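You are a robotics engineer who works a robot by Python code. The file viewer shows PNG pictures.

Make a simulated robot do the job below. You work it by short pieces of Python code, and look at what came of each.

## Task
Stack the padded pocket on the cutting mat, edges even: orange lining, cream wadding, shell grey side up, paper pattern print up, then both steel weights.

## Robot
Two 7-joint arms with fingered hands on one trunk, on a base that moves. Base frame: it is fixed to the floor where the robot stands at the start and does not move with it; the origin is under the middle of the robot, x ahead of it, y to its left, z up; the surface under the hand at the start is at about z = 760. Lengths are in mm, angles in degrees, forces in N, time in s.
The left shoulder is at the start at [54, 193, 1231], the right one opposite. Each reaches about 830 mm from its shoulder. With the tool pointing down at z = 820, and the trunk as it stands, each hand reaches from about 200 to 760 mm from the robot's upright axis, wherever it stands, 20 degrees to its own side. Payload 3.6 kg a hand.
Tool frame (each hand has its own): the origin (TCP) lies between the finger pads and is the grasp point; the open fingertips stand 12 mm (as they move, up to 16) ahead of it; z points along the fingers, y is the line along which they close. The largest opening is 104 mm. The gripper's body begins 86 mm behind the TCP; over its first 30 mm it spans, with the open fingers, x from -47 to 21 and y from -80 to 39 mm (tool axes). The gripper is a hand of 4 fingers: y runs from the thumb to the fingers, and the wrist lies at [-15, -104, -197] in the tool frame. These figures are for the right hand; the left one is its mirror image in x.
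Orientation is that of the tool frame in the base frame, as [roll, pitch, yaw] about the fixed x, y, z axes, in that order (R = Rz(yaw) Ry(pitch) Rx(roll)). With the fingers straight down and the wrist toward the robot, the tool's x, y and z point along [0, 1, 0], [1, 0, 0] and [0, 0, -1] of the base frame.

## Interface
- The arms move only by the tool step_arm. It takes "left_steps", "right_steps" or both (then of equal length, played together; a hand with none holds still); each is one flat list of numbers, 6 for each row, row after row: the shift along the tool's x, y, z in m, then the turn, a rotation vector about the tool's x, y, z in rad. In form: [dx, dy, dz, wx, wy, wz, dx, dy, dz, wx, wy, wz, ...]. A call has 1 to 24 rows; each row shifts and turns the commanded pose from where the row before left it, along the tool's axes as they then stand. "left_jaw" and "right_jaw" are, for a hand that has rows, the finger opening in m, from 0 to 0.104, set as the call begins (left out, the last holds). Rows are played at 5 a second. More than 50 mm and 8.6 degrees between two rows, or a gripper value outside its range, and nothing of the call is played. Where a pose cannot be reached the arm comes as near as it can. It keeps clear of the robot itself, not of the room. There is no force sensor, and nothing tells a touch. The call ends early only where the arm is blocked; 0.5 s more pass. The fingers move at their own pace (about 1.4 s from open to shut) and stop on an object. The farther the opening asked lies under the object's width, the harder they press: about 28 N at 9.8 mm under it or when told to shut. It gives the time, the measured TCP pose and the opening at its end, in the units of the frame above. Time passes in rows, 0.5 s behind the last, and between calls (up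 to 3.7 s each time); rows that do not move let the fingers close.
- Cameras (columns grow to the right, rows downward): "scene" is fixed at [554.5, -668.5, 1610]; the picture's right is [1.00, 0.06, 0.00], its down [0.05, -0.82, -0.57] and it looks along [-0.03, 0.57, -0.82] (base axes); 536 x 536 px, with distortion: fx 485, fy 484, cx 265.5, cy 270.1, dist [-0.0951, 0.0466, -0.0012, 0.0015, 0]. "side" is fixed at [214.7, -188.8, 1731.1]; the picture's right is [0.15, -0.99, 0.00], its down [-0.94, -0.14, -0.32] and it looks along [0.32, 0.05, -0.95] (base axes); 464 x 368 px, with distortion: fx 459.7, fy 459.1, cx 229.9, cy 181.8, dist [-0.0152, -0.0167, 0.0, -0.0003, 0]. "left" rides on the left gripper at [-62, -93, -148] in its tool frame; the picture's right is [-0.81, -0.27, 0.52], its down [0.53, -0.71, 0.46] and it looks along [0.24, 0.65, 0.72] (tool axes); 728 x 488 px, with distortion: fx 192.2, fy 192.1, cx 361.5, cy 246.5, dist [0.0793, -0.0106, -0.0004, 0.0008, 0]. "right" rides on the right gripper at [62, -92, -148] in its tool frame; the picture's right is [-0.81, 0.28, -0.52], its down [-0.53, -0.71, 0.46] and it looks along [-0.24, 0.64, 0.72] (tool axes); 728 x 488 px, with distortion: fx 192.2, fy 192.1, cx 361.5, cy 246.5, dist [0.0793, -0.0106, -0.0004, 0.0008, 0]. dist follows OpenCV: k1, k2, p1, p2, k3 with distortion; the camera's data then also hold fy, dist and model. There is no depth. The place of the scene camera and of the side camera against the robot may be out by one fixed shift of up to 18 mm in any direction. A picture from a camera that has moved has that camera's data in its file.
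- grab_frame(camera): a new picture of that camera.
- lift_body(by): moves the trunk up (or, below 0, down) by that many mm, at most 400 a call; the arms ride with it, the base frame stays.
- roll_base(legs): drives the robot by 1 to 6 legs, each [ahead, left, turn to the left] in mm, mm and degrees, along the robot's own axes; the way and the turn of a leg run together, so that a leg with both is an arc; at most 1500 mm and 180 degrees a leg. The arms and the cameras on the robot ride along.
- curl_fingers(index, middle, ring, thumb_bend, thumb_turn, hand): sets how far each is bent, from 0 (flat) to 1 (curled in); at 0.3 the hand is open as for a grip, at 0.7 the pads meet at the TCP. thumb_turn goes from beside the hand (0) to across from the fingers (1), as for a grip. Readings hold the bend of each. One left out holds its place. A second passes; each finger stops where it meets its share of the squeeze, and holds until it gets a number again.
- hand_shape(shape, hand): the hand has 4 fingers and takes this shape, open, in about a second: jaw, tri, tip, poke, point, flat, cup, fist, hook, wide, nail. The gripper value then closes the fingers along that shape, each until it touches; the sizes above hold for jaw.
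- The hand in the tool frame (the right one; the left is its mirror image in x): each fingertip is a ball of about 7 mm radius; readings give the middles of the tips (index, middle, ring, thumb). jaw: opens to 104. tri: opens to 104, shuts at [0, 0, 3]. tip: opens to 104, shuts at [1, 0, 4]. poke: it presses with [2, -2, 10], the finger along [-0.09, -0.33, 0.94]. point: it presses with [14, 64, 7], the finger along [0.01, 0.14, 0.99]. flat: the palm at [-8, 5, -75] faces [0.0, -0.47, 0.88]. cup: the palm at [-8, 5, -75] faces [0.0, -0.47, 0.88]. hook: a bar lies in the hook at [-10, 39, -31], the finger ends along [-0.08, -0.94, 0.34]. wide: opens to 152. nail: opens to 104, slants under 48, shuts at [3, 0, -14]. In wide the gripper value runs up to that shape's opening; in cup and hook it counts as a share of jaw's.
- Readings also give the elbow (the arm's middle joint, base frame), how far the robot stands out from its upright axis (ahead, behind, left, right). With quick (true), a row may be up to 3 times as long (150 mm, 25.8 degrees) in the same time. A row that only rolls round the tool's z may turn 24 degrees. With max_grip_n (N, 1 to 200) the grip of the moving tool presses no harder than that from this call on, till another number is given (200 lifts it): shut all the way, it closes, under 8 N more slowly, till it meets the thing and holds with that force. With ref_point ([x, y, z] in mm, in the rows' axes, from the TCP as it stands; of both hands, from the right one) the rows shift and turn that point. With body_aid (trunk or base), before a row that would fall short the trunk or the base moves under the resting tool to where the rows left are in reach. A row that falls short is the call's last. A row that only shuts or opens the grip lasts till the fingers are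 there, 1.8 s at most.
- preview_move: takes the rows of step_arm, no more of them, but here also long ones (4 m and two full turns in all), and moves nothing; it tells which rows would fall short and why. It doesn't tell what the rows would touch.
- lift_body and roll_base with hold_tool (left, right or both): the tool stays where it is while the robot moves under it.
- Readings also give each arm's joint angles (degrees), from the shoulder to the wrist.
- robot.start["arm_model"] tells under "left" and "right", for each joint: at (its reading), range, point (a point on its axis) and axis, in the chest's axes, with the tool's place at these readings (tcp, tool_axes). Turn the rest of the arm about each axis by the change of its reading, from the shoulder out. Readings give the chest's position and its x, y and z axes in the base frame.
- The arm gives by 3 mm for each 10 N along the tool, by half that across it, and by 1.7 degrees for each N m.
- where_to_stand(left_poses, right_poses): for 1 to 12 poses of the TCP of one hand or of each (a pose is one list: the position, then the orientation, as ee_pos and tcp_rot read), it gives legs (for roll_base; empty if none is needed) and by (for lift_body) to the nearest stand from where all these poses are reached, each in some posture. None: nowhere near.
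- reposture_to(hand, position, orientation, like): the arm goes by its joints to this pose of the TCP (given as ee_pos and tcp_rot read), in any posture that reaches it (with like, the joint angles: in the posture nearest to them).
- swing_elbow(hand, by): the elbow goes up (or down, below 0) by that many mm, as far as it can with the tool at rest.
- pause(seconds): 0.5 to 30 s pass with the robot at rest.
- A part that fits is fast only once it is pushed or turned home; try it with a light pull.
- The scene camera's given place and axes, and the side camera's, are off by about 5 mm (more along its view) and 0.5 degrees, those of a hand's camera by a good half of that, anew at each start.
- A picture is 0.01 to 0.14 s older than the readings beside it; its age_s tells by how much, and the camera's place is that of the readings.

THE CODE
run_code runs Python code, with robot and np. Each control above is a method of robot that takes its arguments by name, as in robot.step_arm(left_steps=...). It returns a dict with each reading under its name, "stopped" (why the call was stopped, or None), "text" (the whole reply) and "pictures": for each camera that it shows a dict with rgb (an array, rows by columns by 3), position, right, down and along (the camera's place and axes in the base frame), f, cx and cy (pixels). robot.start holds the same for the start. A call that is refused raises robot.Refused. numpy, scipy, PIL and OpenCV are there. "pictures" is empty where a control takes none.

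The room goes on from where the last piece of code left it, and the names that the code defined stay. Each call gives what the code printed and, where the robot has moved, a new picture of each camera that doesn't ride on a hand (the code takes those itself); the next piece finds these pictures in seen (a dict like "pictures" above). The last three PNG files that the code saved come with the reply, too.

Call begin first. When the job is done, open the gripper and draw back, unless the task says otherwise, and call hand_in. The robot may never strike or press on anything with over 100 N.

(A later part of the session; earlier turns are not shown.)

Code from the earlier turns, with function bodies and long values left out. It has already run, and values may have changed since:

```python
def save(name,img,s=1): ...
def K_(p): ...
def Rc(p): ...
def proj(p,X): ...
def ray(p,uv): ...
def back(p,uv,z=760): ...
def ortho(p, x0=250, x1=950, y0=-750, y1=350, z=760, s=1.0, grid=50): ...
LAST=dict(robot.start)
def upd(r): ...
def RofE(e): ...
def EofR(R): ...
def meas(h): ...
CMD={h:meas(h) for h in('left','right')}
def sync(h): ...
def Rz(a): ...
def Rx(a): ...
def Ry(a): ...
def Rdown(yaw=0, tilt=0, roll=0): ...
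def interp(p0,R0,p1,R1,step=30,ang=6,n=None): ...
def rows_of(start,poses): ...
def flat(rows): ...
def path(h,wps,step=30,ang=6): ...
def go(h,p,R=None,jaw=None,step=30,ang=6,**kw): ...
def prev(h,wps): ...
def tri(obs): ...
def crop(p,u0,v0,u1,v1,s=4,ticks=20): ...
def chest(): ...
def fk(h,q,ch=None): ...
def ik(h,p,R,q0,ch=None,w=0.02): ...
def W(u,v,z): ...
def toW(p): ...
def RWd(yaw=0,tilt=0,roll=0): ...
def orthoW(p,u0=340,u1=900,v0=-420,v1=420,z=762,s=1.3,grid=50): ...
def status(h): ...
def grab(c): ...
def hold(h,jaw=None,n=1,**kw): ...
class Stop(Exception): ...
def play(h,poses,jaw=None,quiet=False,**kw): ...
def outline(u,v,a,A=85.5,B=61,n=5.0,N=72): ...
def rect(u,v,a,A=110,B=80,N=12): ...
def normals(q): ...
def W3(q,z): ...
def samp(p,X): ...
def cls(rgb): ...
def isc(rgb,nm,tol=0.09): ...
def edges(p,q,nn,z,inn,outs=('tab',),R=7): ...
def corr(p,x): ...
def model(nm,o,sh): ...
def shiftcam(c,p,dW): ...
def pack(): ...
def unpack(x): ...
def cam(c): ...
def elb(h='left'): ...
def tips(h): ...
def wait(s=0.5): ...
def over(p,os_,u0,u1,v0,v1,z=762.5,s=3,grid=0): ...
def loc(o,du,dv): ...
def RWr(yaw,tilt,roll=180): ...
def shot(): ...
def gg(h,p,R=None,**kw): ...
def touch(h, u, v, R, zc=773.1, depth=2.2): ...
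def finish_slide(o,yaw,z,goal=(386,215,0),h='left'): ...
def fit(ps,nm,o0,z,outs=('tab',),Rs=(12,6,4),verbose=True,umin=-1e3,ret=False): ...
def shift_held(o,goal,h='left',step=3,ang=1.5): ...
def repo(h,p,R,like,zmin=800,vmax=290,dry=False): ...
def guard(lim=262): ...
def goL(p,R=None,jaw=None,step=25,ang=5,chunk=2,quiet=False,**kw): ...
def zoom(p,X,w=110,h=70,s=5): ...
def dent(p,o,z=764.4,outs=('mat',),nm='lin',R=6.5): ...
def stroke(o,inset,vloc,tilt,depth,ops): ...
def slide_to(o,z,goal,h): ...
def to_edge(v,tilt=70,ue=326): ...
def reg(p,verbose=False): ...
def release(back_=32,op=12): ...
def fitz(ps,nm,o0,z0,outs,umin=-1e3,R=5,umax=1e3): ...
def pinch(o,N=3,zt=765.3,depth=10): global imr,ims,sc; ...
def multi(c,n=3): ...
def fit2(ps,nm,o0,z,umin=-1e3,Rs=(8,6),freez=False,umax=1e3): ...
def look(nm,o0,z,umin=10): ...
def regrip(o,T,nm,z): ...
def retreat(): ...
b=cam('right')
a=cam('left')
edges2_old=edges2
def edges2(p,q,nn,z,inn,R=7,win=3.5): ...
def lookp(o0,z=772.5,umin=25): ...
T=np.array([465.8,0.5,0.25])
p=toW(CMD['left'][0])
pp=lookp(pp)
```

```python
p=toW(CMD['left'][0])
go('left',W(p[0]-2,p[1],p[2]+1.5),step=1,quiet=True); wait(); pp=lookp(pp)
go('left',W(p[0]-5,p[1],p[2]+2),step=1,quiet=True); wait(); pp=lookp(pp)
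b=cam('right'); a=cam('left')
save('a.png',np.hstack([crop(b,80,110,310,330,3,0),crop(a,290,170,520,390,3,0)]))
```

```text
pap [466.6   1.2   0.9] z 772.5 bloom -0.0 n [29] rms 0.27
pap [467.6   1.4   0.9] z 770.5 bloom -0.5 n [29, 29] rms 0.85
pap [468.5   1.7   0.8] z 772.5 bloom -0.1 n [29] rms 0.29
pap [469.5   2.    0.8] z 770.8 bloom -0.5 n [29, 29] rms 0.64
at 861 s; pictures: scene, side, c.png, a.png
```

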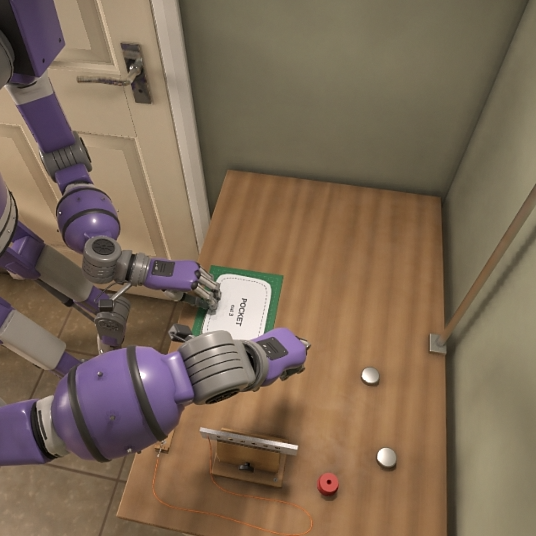

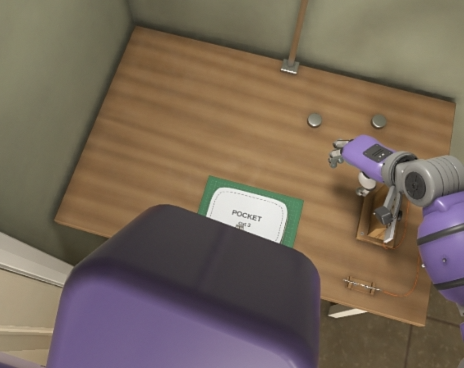

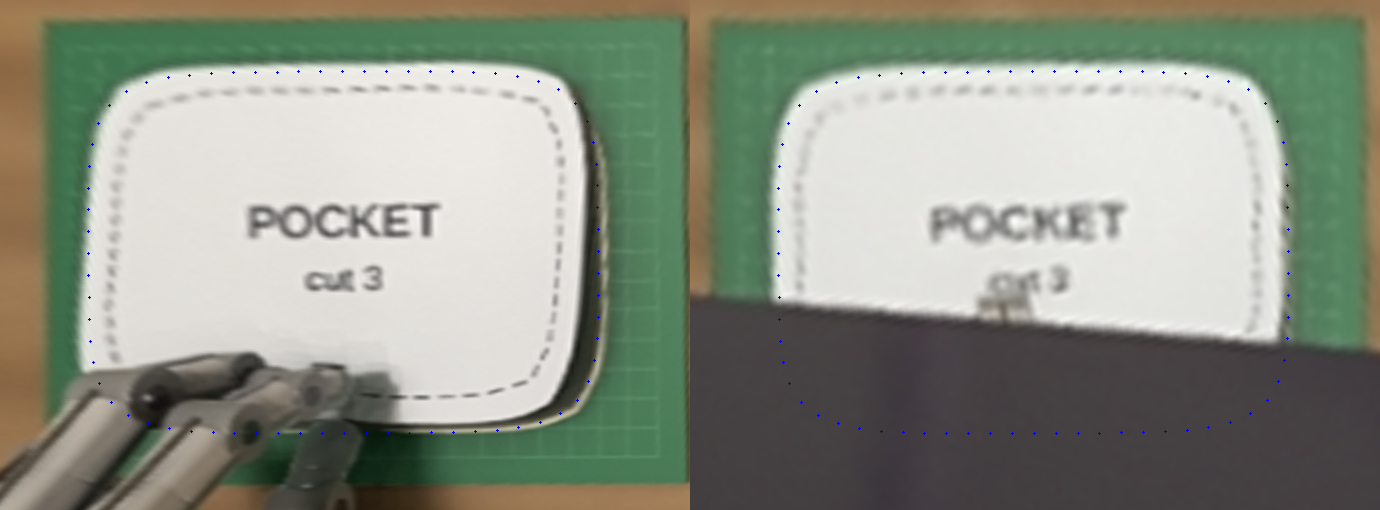

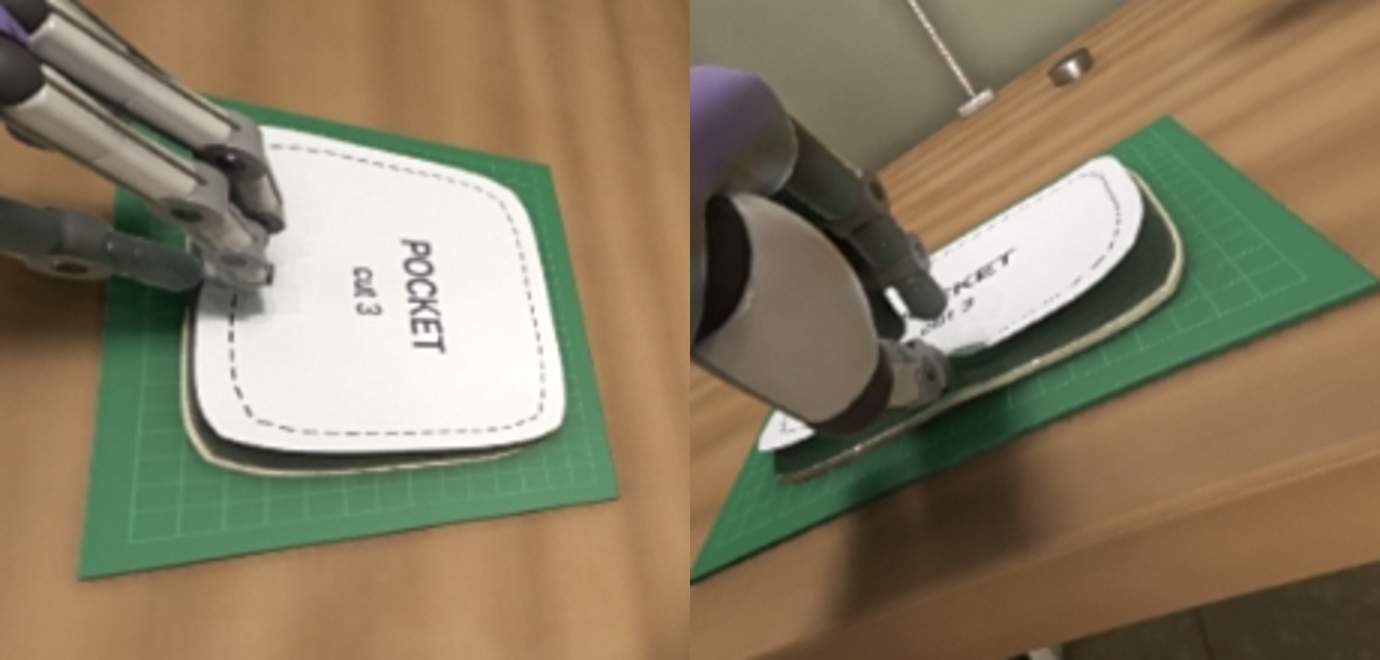

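```python
import inspect
status('left'); status('right'); print(tips('left').round(1))
l=multi('left'); r_=multi('right'); sc=multi('scene'); sd=multi('side')
save('a.png',l['rgb'],1.5); save('b.png',r_['rgb'],1.5)
print(lookp((468.5,1.7,0.8)))
```

```text
left W [412.8  -3.4 789.1] err [ 2.3 -1.6  0.1] aerr [ 0.1 -0.2  0.1] open 7.3 elbowW [ 49. 221. 920.] q [  17.   10.  -54.  102.  115.   63. -102.] t 860.7
right W [ 571.1 -171.7  905.9] err [ 1.1 -1.7  0.9] aerr [ 0.1 -0.2  0.2] open 56.9 elbowW [ 258. -392. 1103.] q [ 75.  44. -57.  84.  77. -57. -22.] t 860.7
[[424.2 -10.2 791.1]
 [422.    6.8 791.3]
 [373.9  17.8 831.3]
 [405.8  -4.3 781. ]]
pap [468.5   1.7   0.8] z 772.5 bloom -0.1 n [29] rms 0.29
pap [469.5   2.    0.8] z 770.8 bloom -0.5 n [29, 29] rms 0.64
[468.55   1.75   0.8 ]
at 861 s; pictures: a.png, b.png, c.png
```

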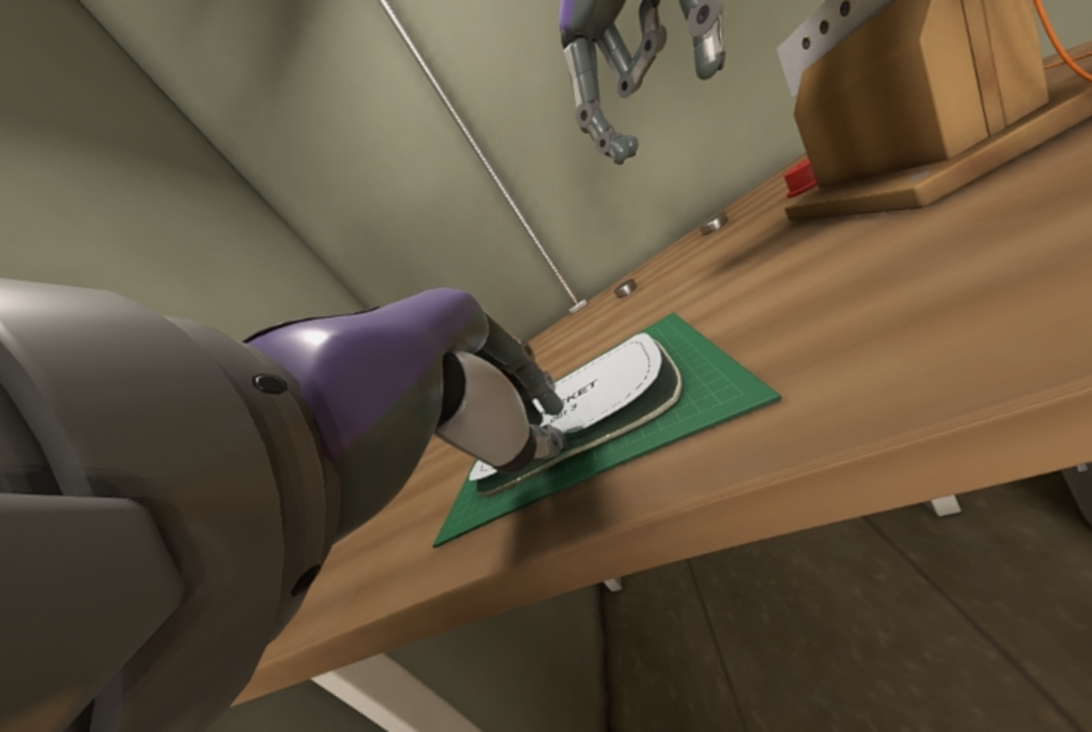

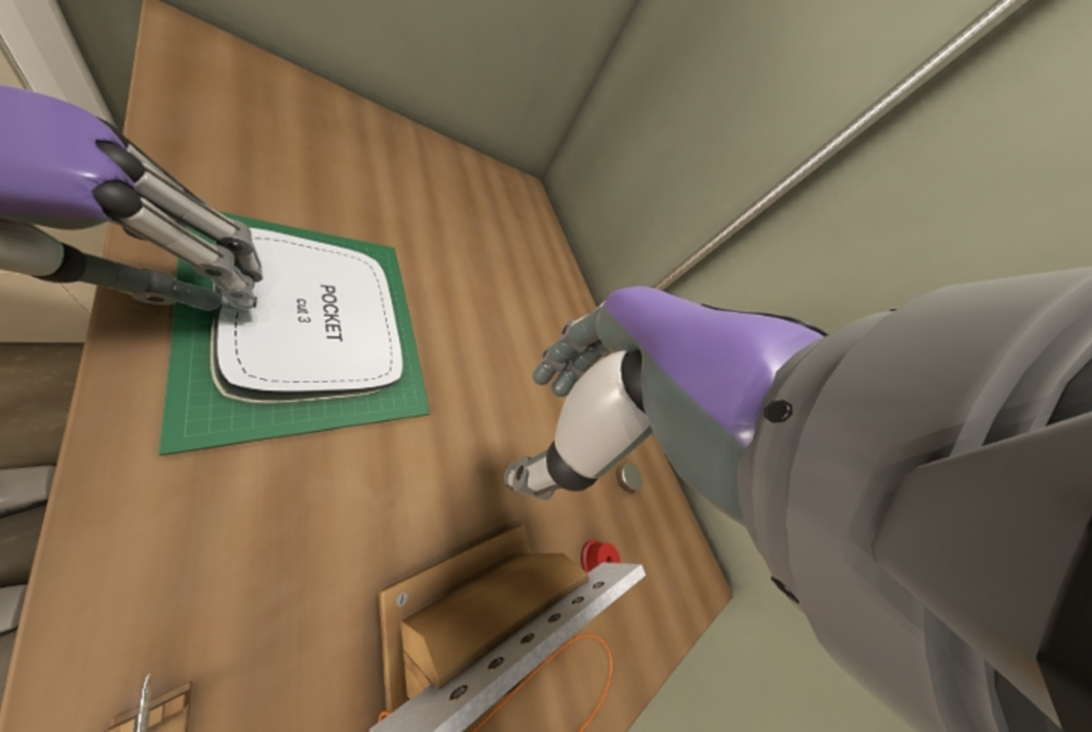

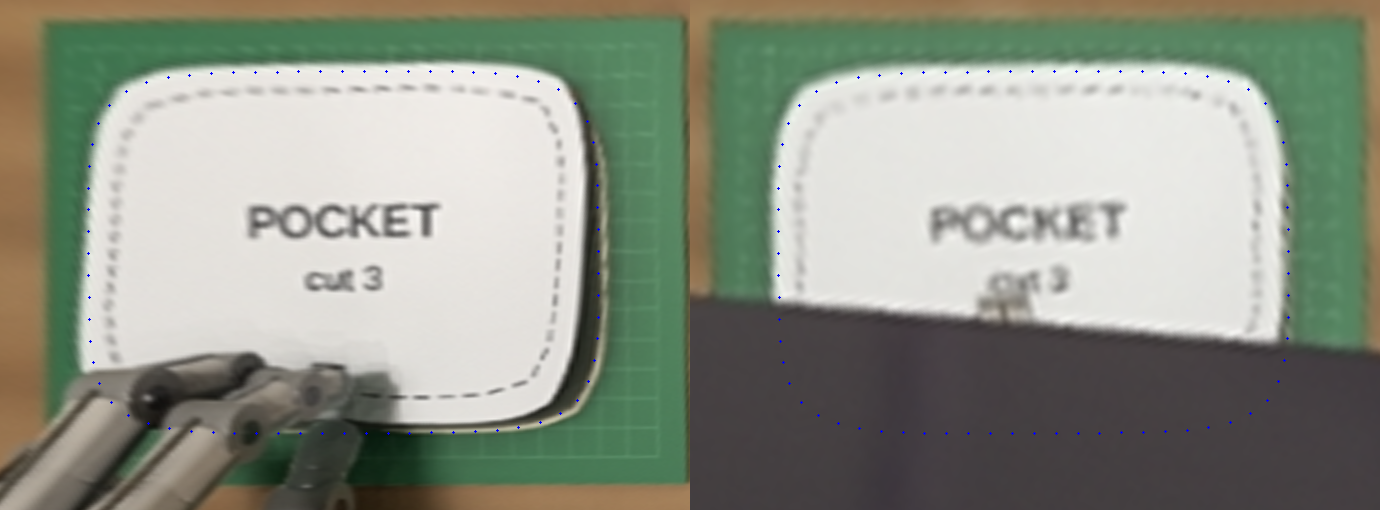

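```python
save('a.png',crop(l,300,210,480,340,7)); save('b.png',crop(r_,100,130,220,280,7)); 
uv=proj(sc,np.array([W(420,0,775)]))[0].astype(int); save('c.png',crop(sc,uv[0]-50,uv[1]-50,uv[0]+60,uv[1]+50,9))
```

```text
at 861 s; pictures: a.png, b.png, c.png
```

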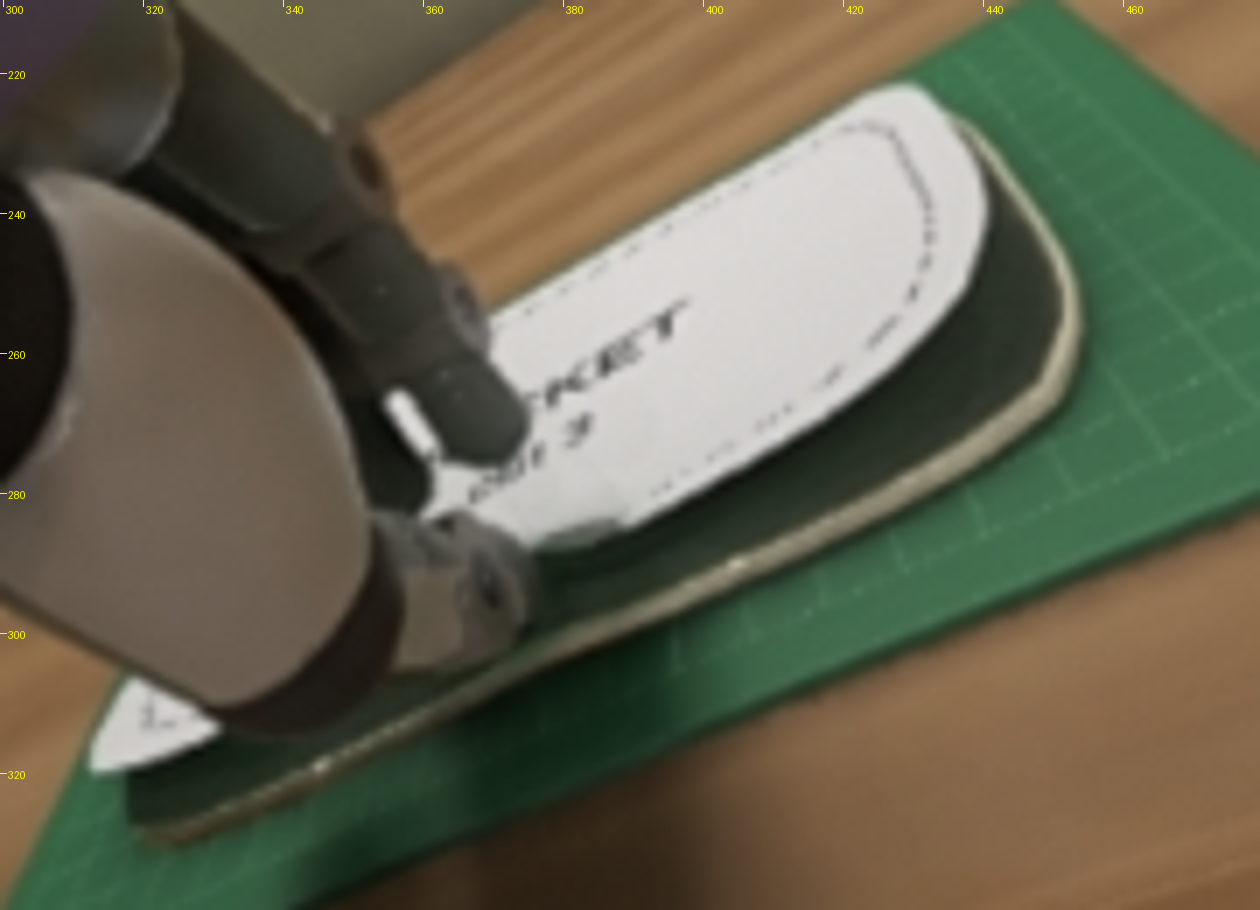

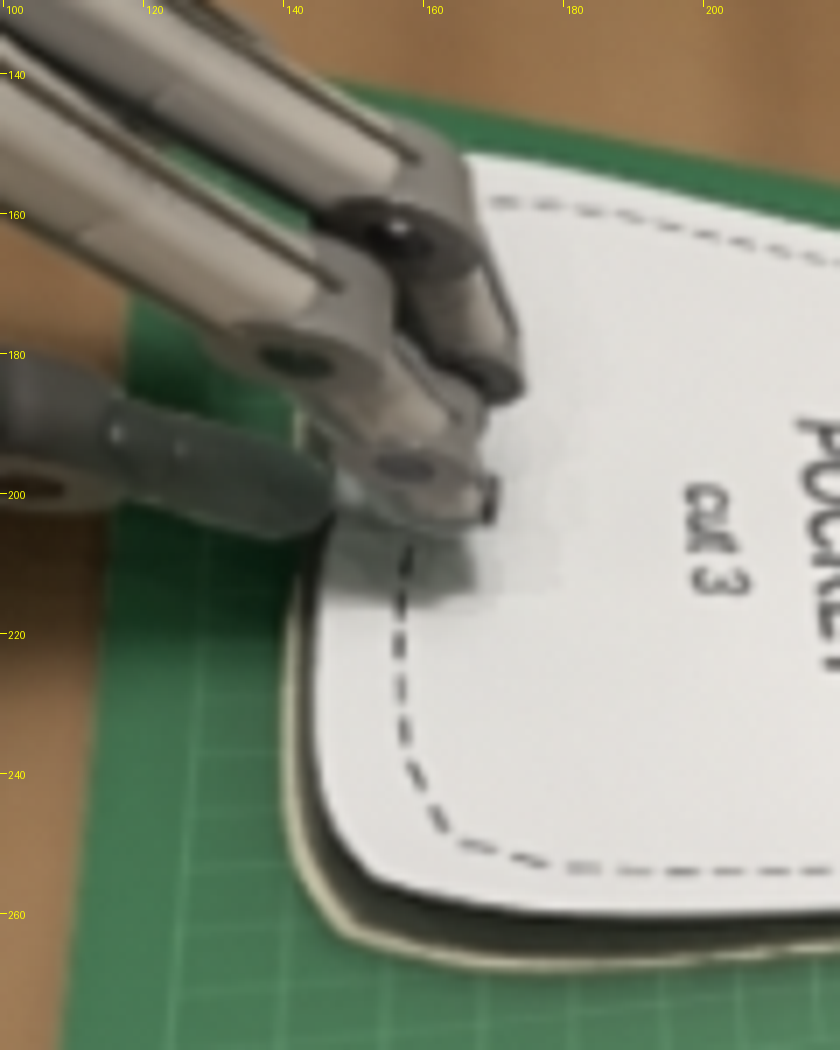

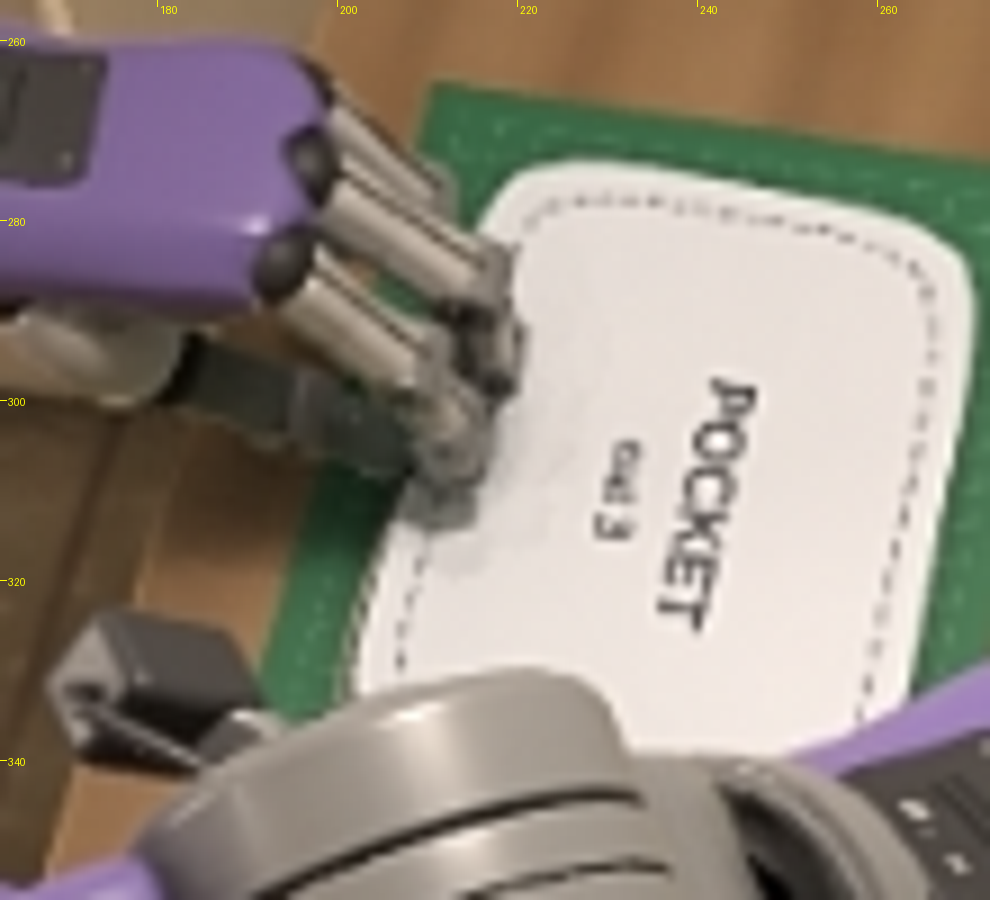

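```python
print(toW(CMD['left'][0]))
go('left',W(407,-1.8,789),step=2,quiet=True); go('left',W(401,-1.8,789.5),step=3)
wait(1.0) if 'wait' in globals() else None
print(tips('left').round(1))
l=multi('left'); r_=multi('right')
save('a.png',crop(l,300,200,480,340,7)); save('b.png',crop(r_,100,130,220,280,7)); 
print(lookp((468.5,1.7,0.8)))
```

```text
[410.5  -1.8 789. ]
left W [402.6  -3.5 789.9] err [ 1.6 -1.7  0.4] aerr [ 0.1 -0.2  0.2] open 7.3 elbowW [ 37. 226. 924.] q [  16.   10.  -54.  103.  114.   63. -102.] t 862.4
[[414.3 -10.7 792.1]
 [412.1   6.3 792.3]
 [364.   17.2 832.3]
 [395.9  -4.8 782. ]]
pap [468.4   1.7   0.8] z 772.5 bloom -0.1 n [29] rms 0.31
pap [469.4   2.    0.9] z 770.8 bloom -0.5 n [29, 29] rms 0.65
[468.41   1.74   0.83]
at 863 s; pictures: scene, side, a.png, b.png, c.png
```

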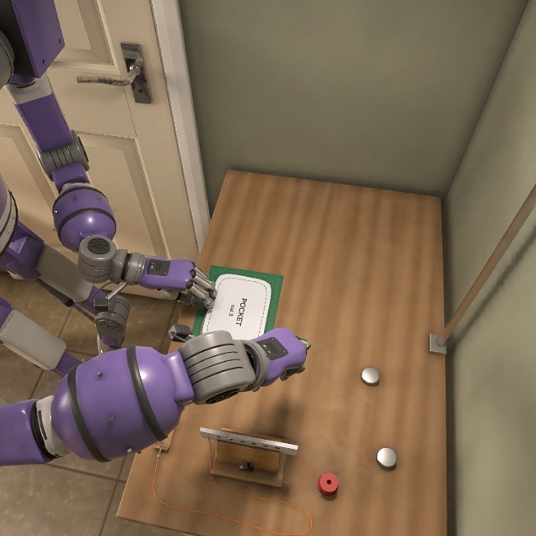

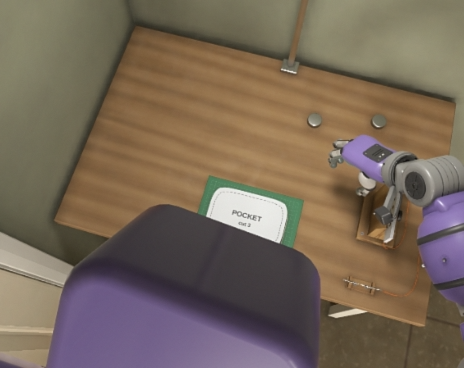

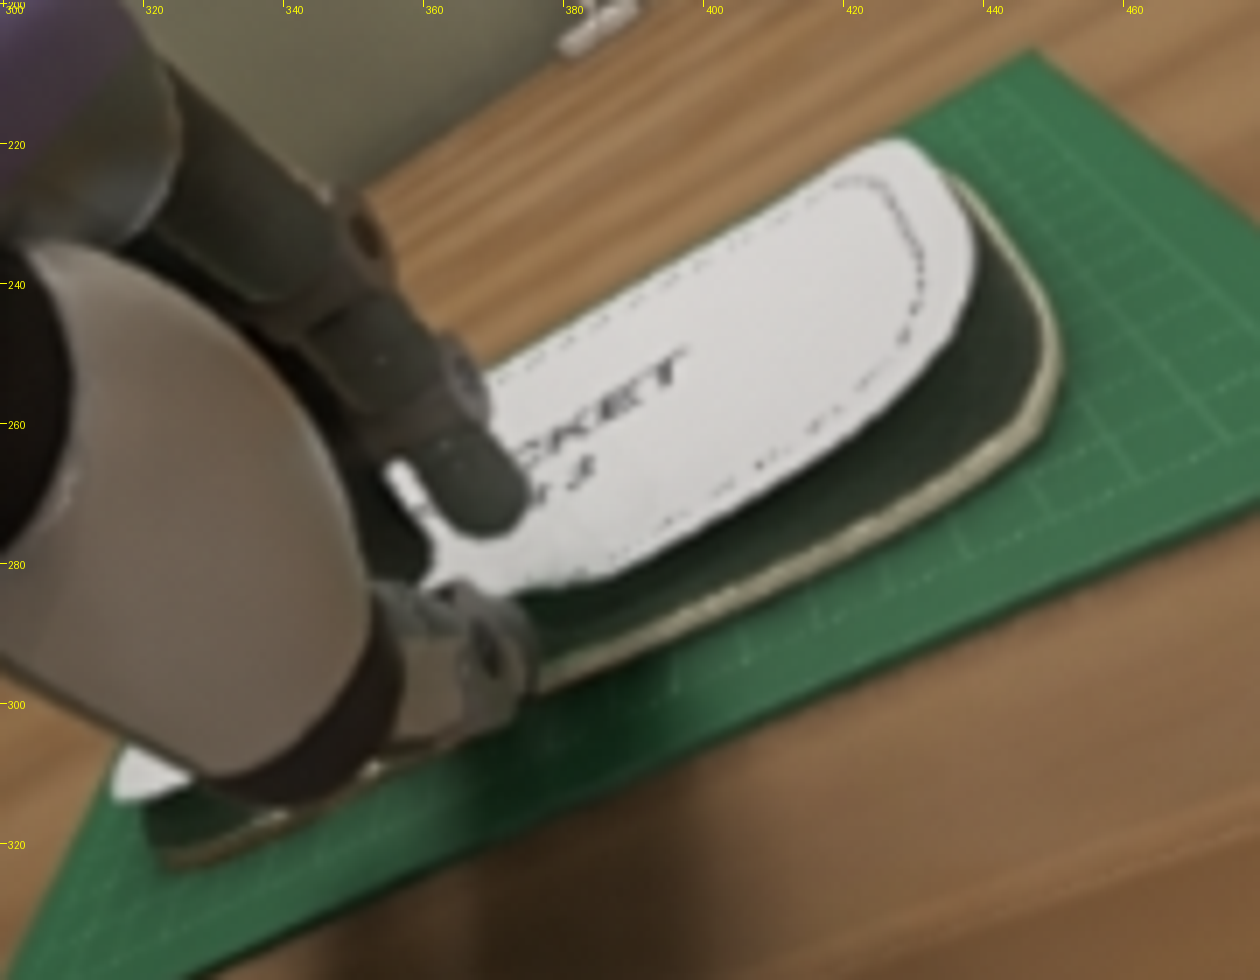

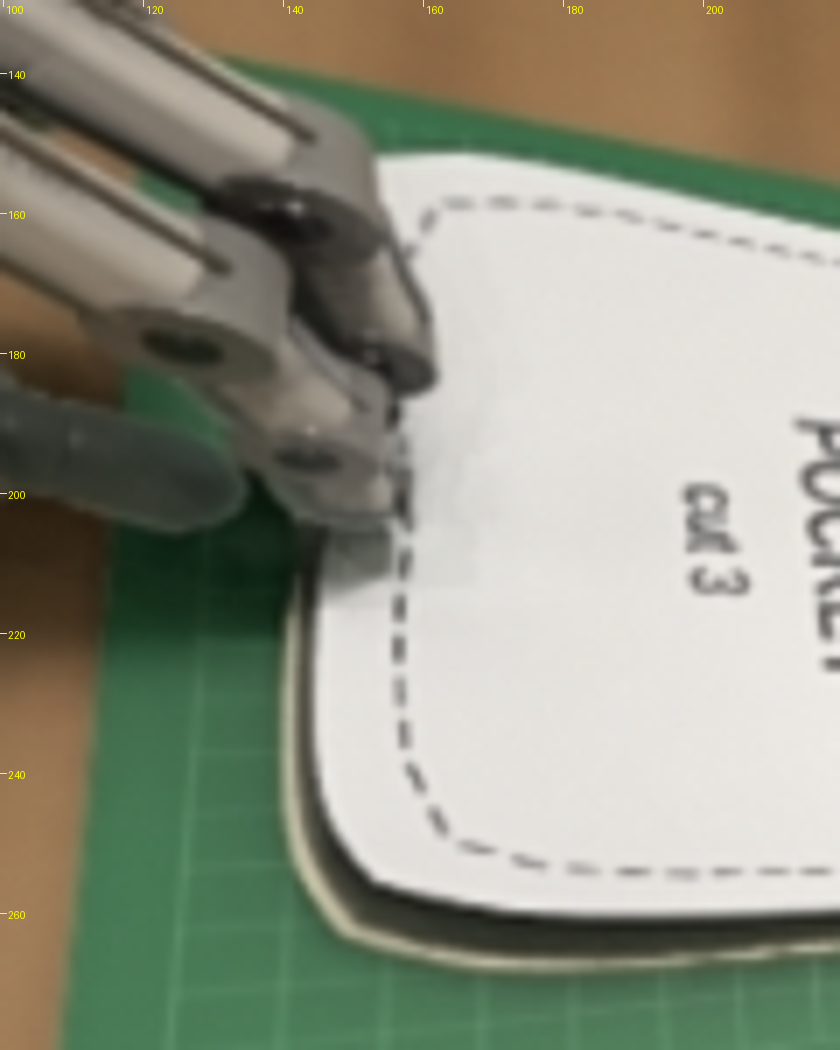

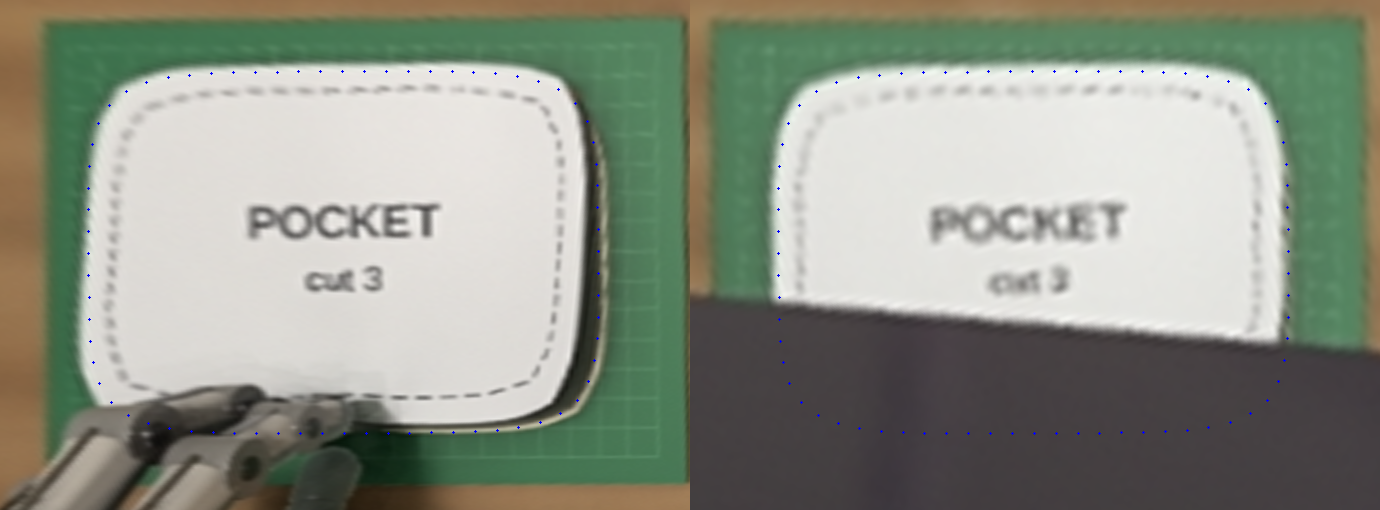

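```python
go('left',W(380,-1.8,797),step=8,quiet=True); go('left',W(365,0,815),step=10)
l=multi('left'); r_=multi('right')
save('a.png',crop(l,300,200,500,370,6)); save('b.png',crop(r_,100,130,300,300,6)); 
print(lookp((468.5,1.7,0.8)))
```

```text
left W [365.7   0.1 816.7] err [0.7 0.1 1.7] aerr [ 0.1 -0.2  0.2] open 7.3 elbowW [ 14. 236. 925.] q [  12.   12.  -57.  112.  113.   67. -105.] t 865.4
pap [468.4   1.7   0.8] z 772.5 bloom -0.1 n [29] rms 0.3
pap [469.3   1.9   0.9] z 771.0 bloom -0.5 n [29, 29] rms 0.67
[468.42   1.74   0.84]
at 865 s; pictures: scene, side, a.png, b.png, c.png
```

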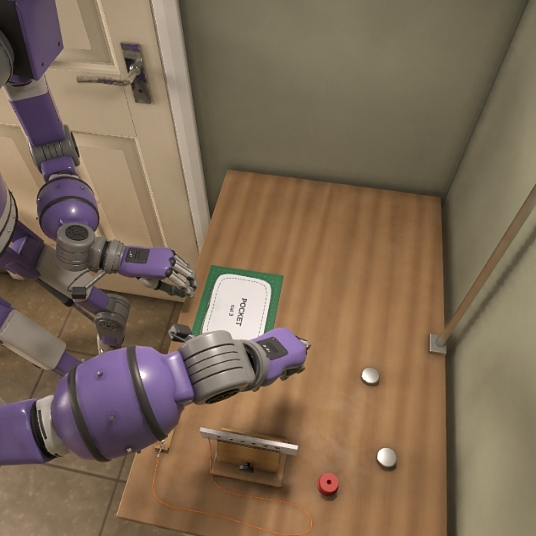

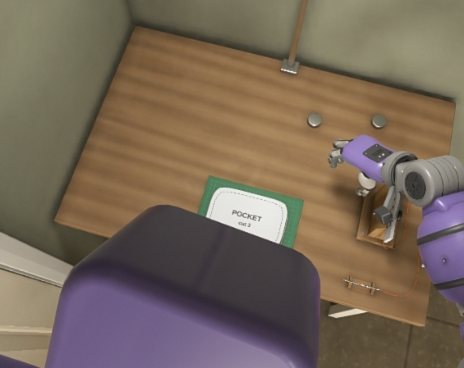

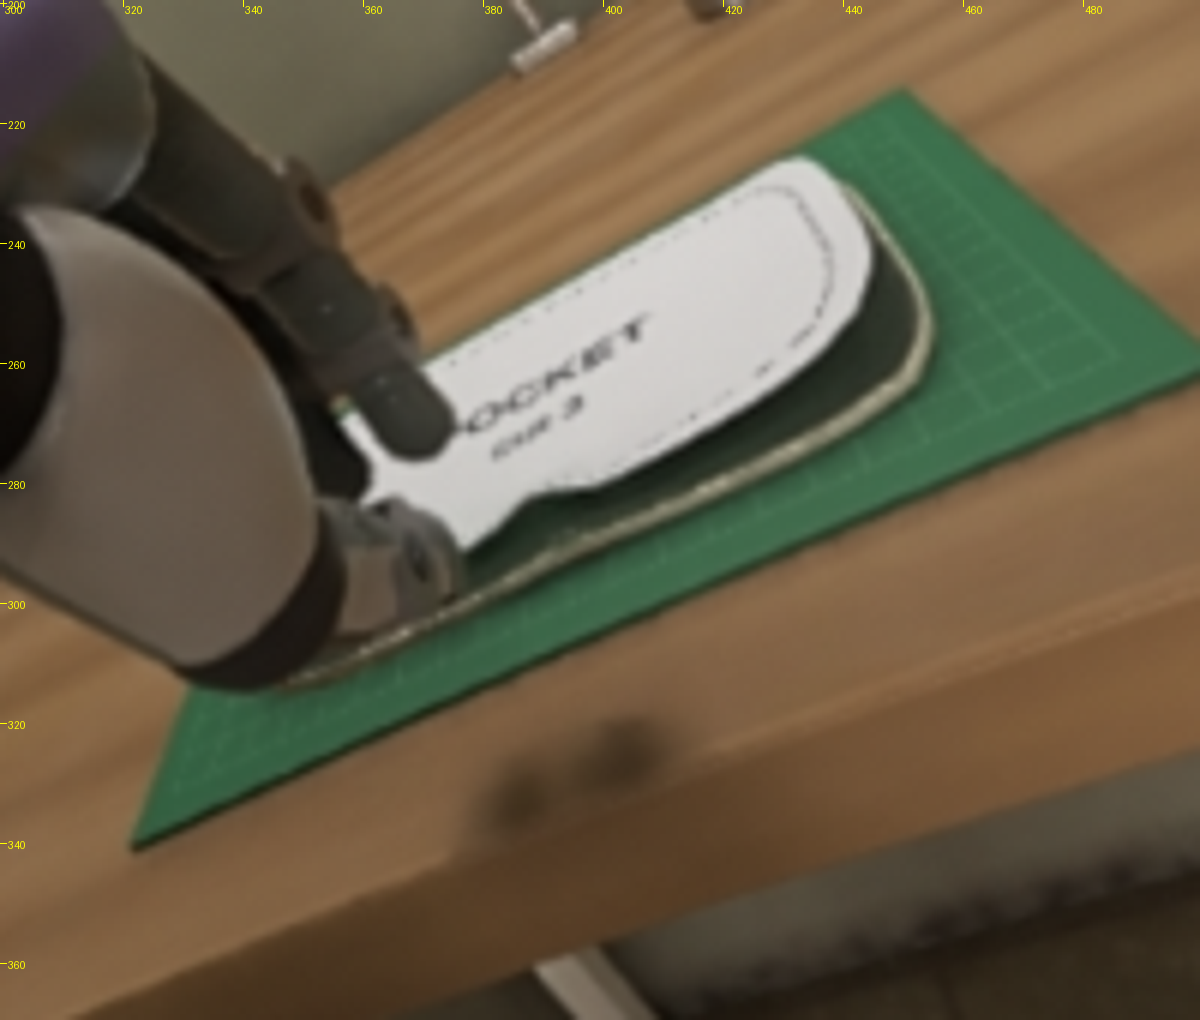

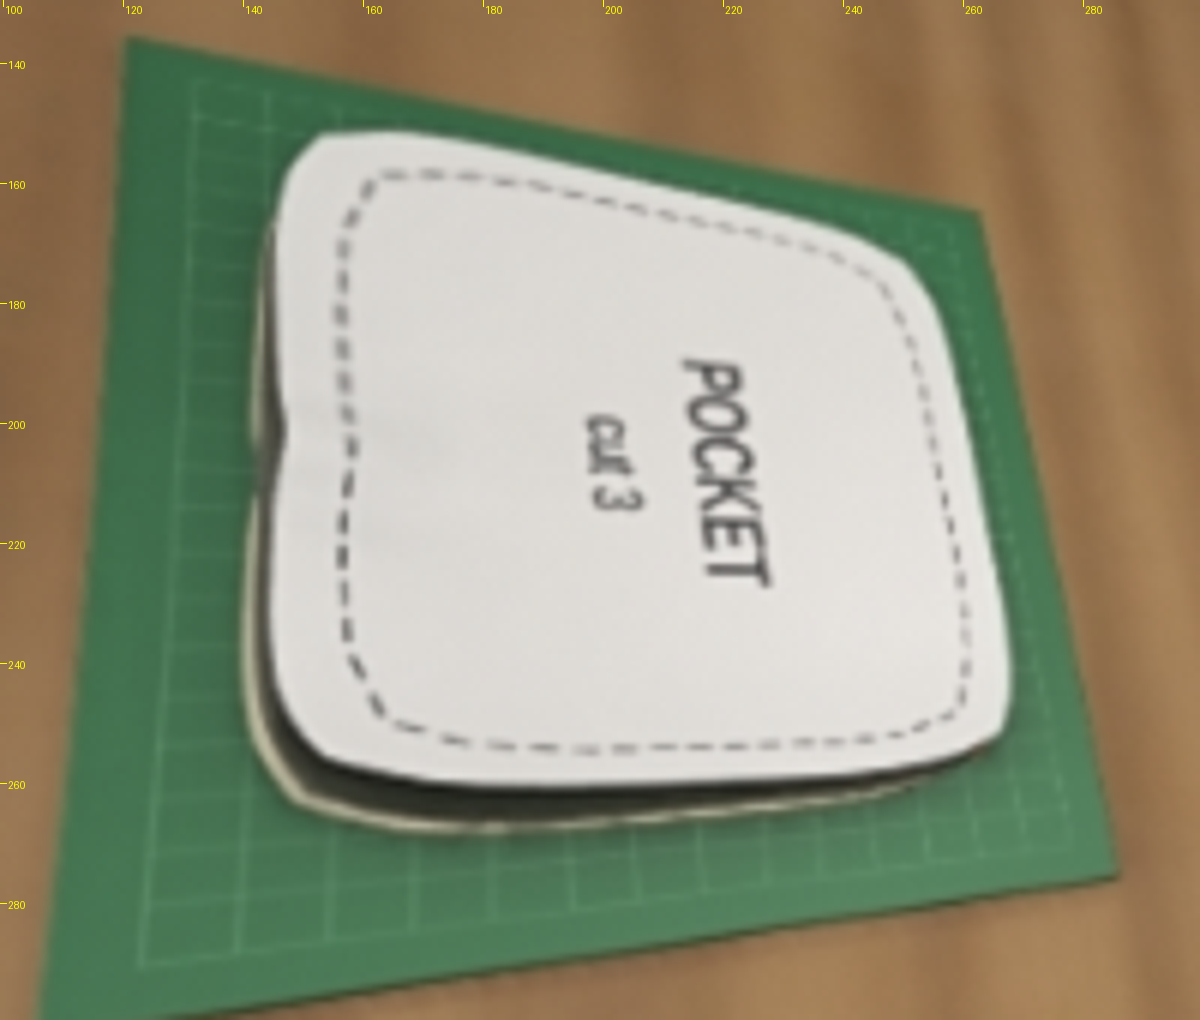

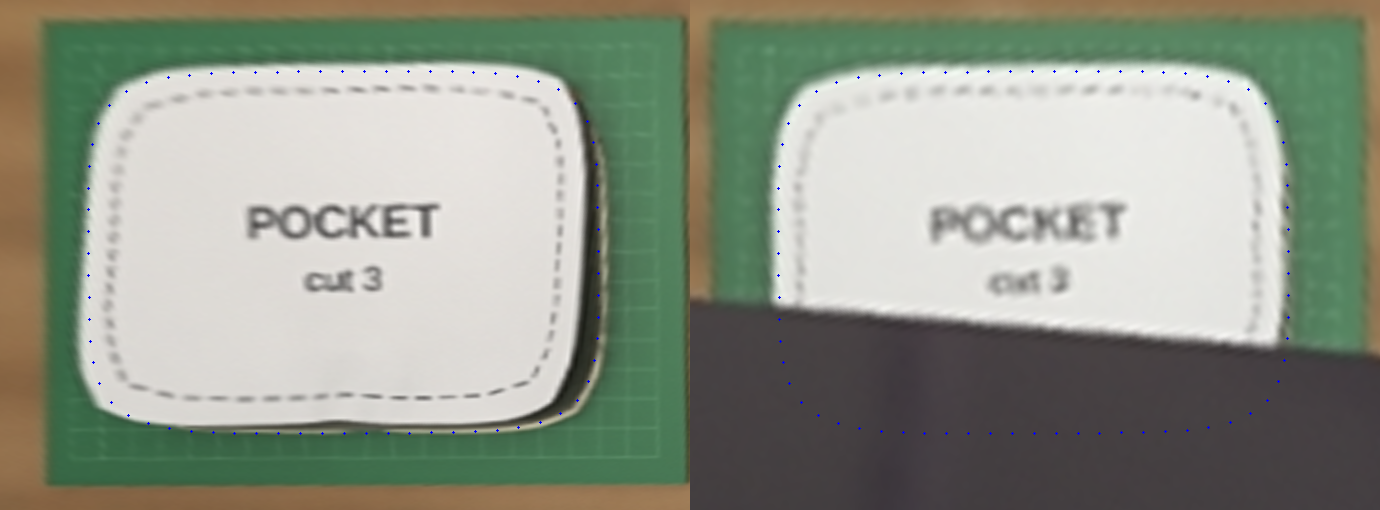

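```python
lr=reg(l,True); rr=reg(r_,True); print(toW(lr['position']),toW(rr['position']))
ims=[]
for z in (770,775,780):
    ims.append(np.hstack([orthoW(x,385,470,-105,105,z=z,s=3.2,grid=10) for x in (lr,rr)]))
save('a.png',np.vstack(ims))
```

```text
reg [-0.7  -1.32  1.75 -0.03  0.03  0.07] sides [ 0  3 24 10] rms 0.14
reg [ 0.28 -0.64 -0.73 -0.02 -0.18  0.06] sides [24 12 16 24] rms 0.16
[218.  -77.  892.6] [ 461.35 -204.6  1057.93]
at 865 s; pictures: a.png
```

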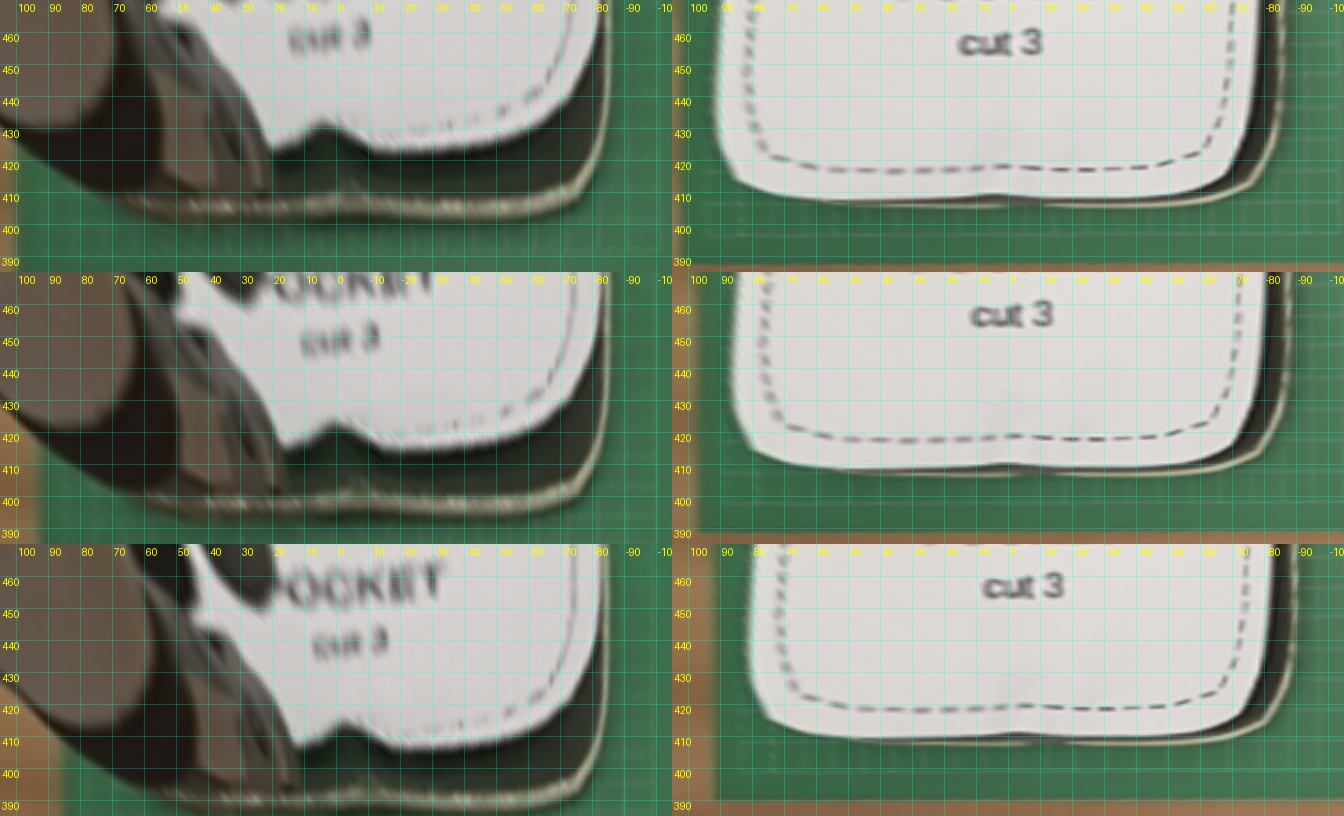

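```python
go('left',W(400,2,815),jaw=20,step=15,quiet=True,max_grip_n=10); hold('left',20,3)
d=tips('left')[3]-toW(meas('left')[0]); print(d, tips('left').round(1))
tg=np.array([417,1,800.])-d
go('left',W(*tg),step=10); print(tips('left').round(1))
e=tips('left')[3]-np.array([417,1,800.]); tg=tg-np.r_[e[:2],0]
for z in (792,786,782):
    go('left',W(tg[0],tg[1],z-d[2]),step=4,quiet=True); print(tips('left')[3].round(1))
l=multi('left'); r_=multi('right')
save('a.png',crop(l,300,200,500,370,6)); save('b.png',crop(r_,100,130,300,300,6)); 
print(lookp((468.5,1.7,0.8)))
```

```text
[-12.88  -1.78 -11.73] [[417.8  -5.1 823.6]
 [416.2  12.6 823.2]
 [361.8  22.8 860. ]
 [387.8  -0.1 806.1]]
left W [429.3   2.1 812.2] err [-0.5 -0.6  0.5] aerr [ 0.1 -0.2  0.2] open 20.7 elbowW [ 60. 224. 921.] q [  19.   10.  -52.  105.  120.   63. -108.] t 868.3
[[446.4  -4.6 818. ]
 [444.8  13.1 817.6]
 [390.4  23.3 854.4]
 [416.5   0.4 800.5]]
[418.6   0.5 793. ]
[417.7   0.7 786.3]
[418.5  -0.3 783.5]
pap [468.4   1.7   0.9] z 772.5 bloom -0.1 n [29] rms 0.32
pap [469.3   1.9   0.9] z 771.0 bloom -0.5 n [29, 29] rms 0.66
[468.44   1.73   0.88]
at 871 s; pictures: scene, side, a.png, b.png, c.png
```

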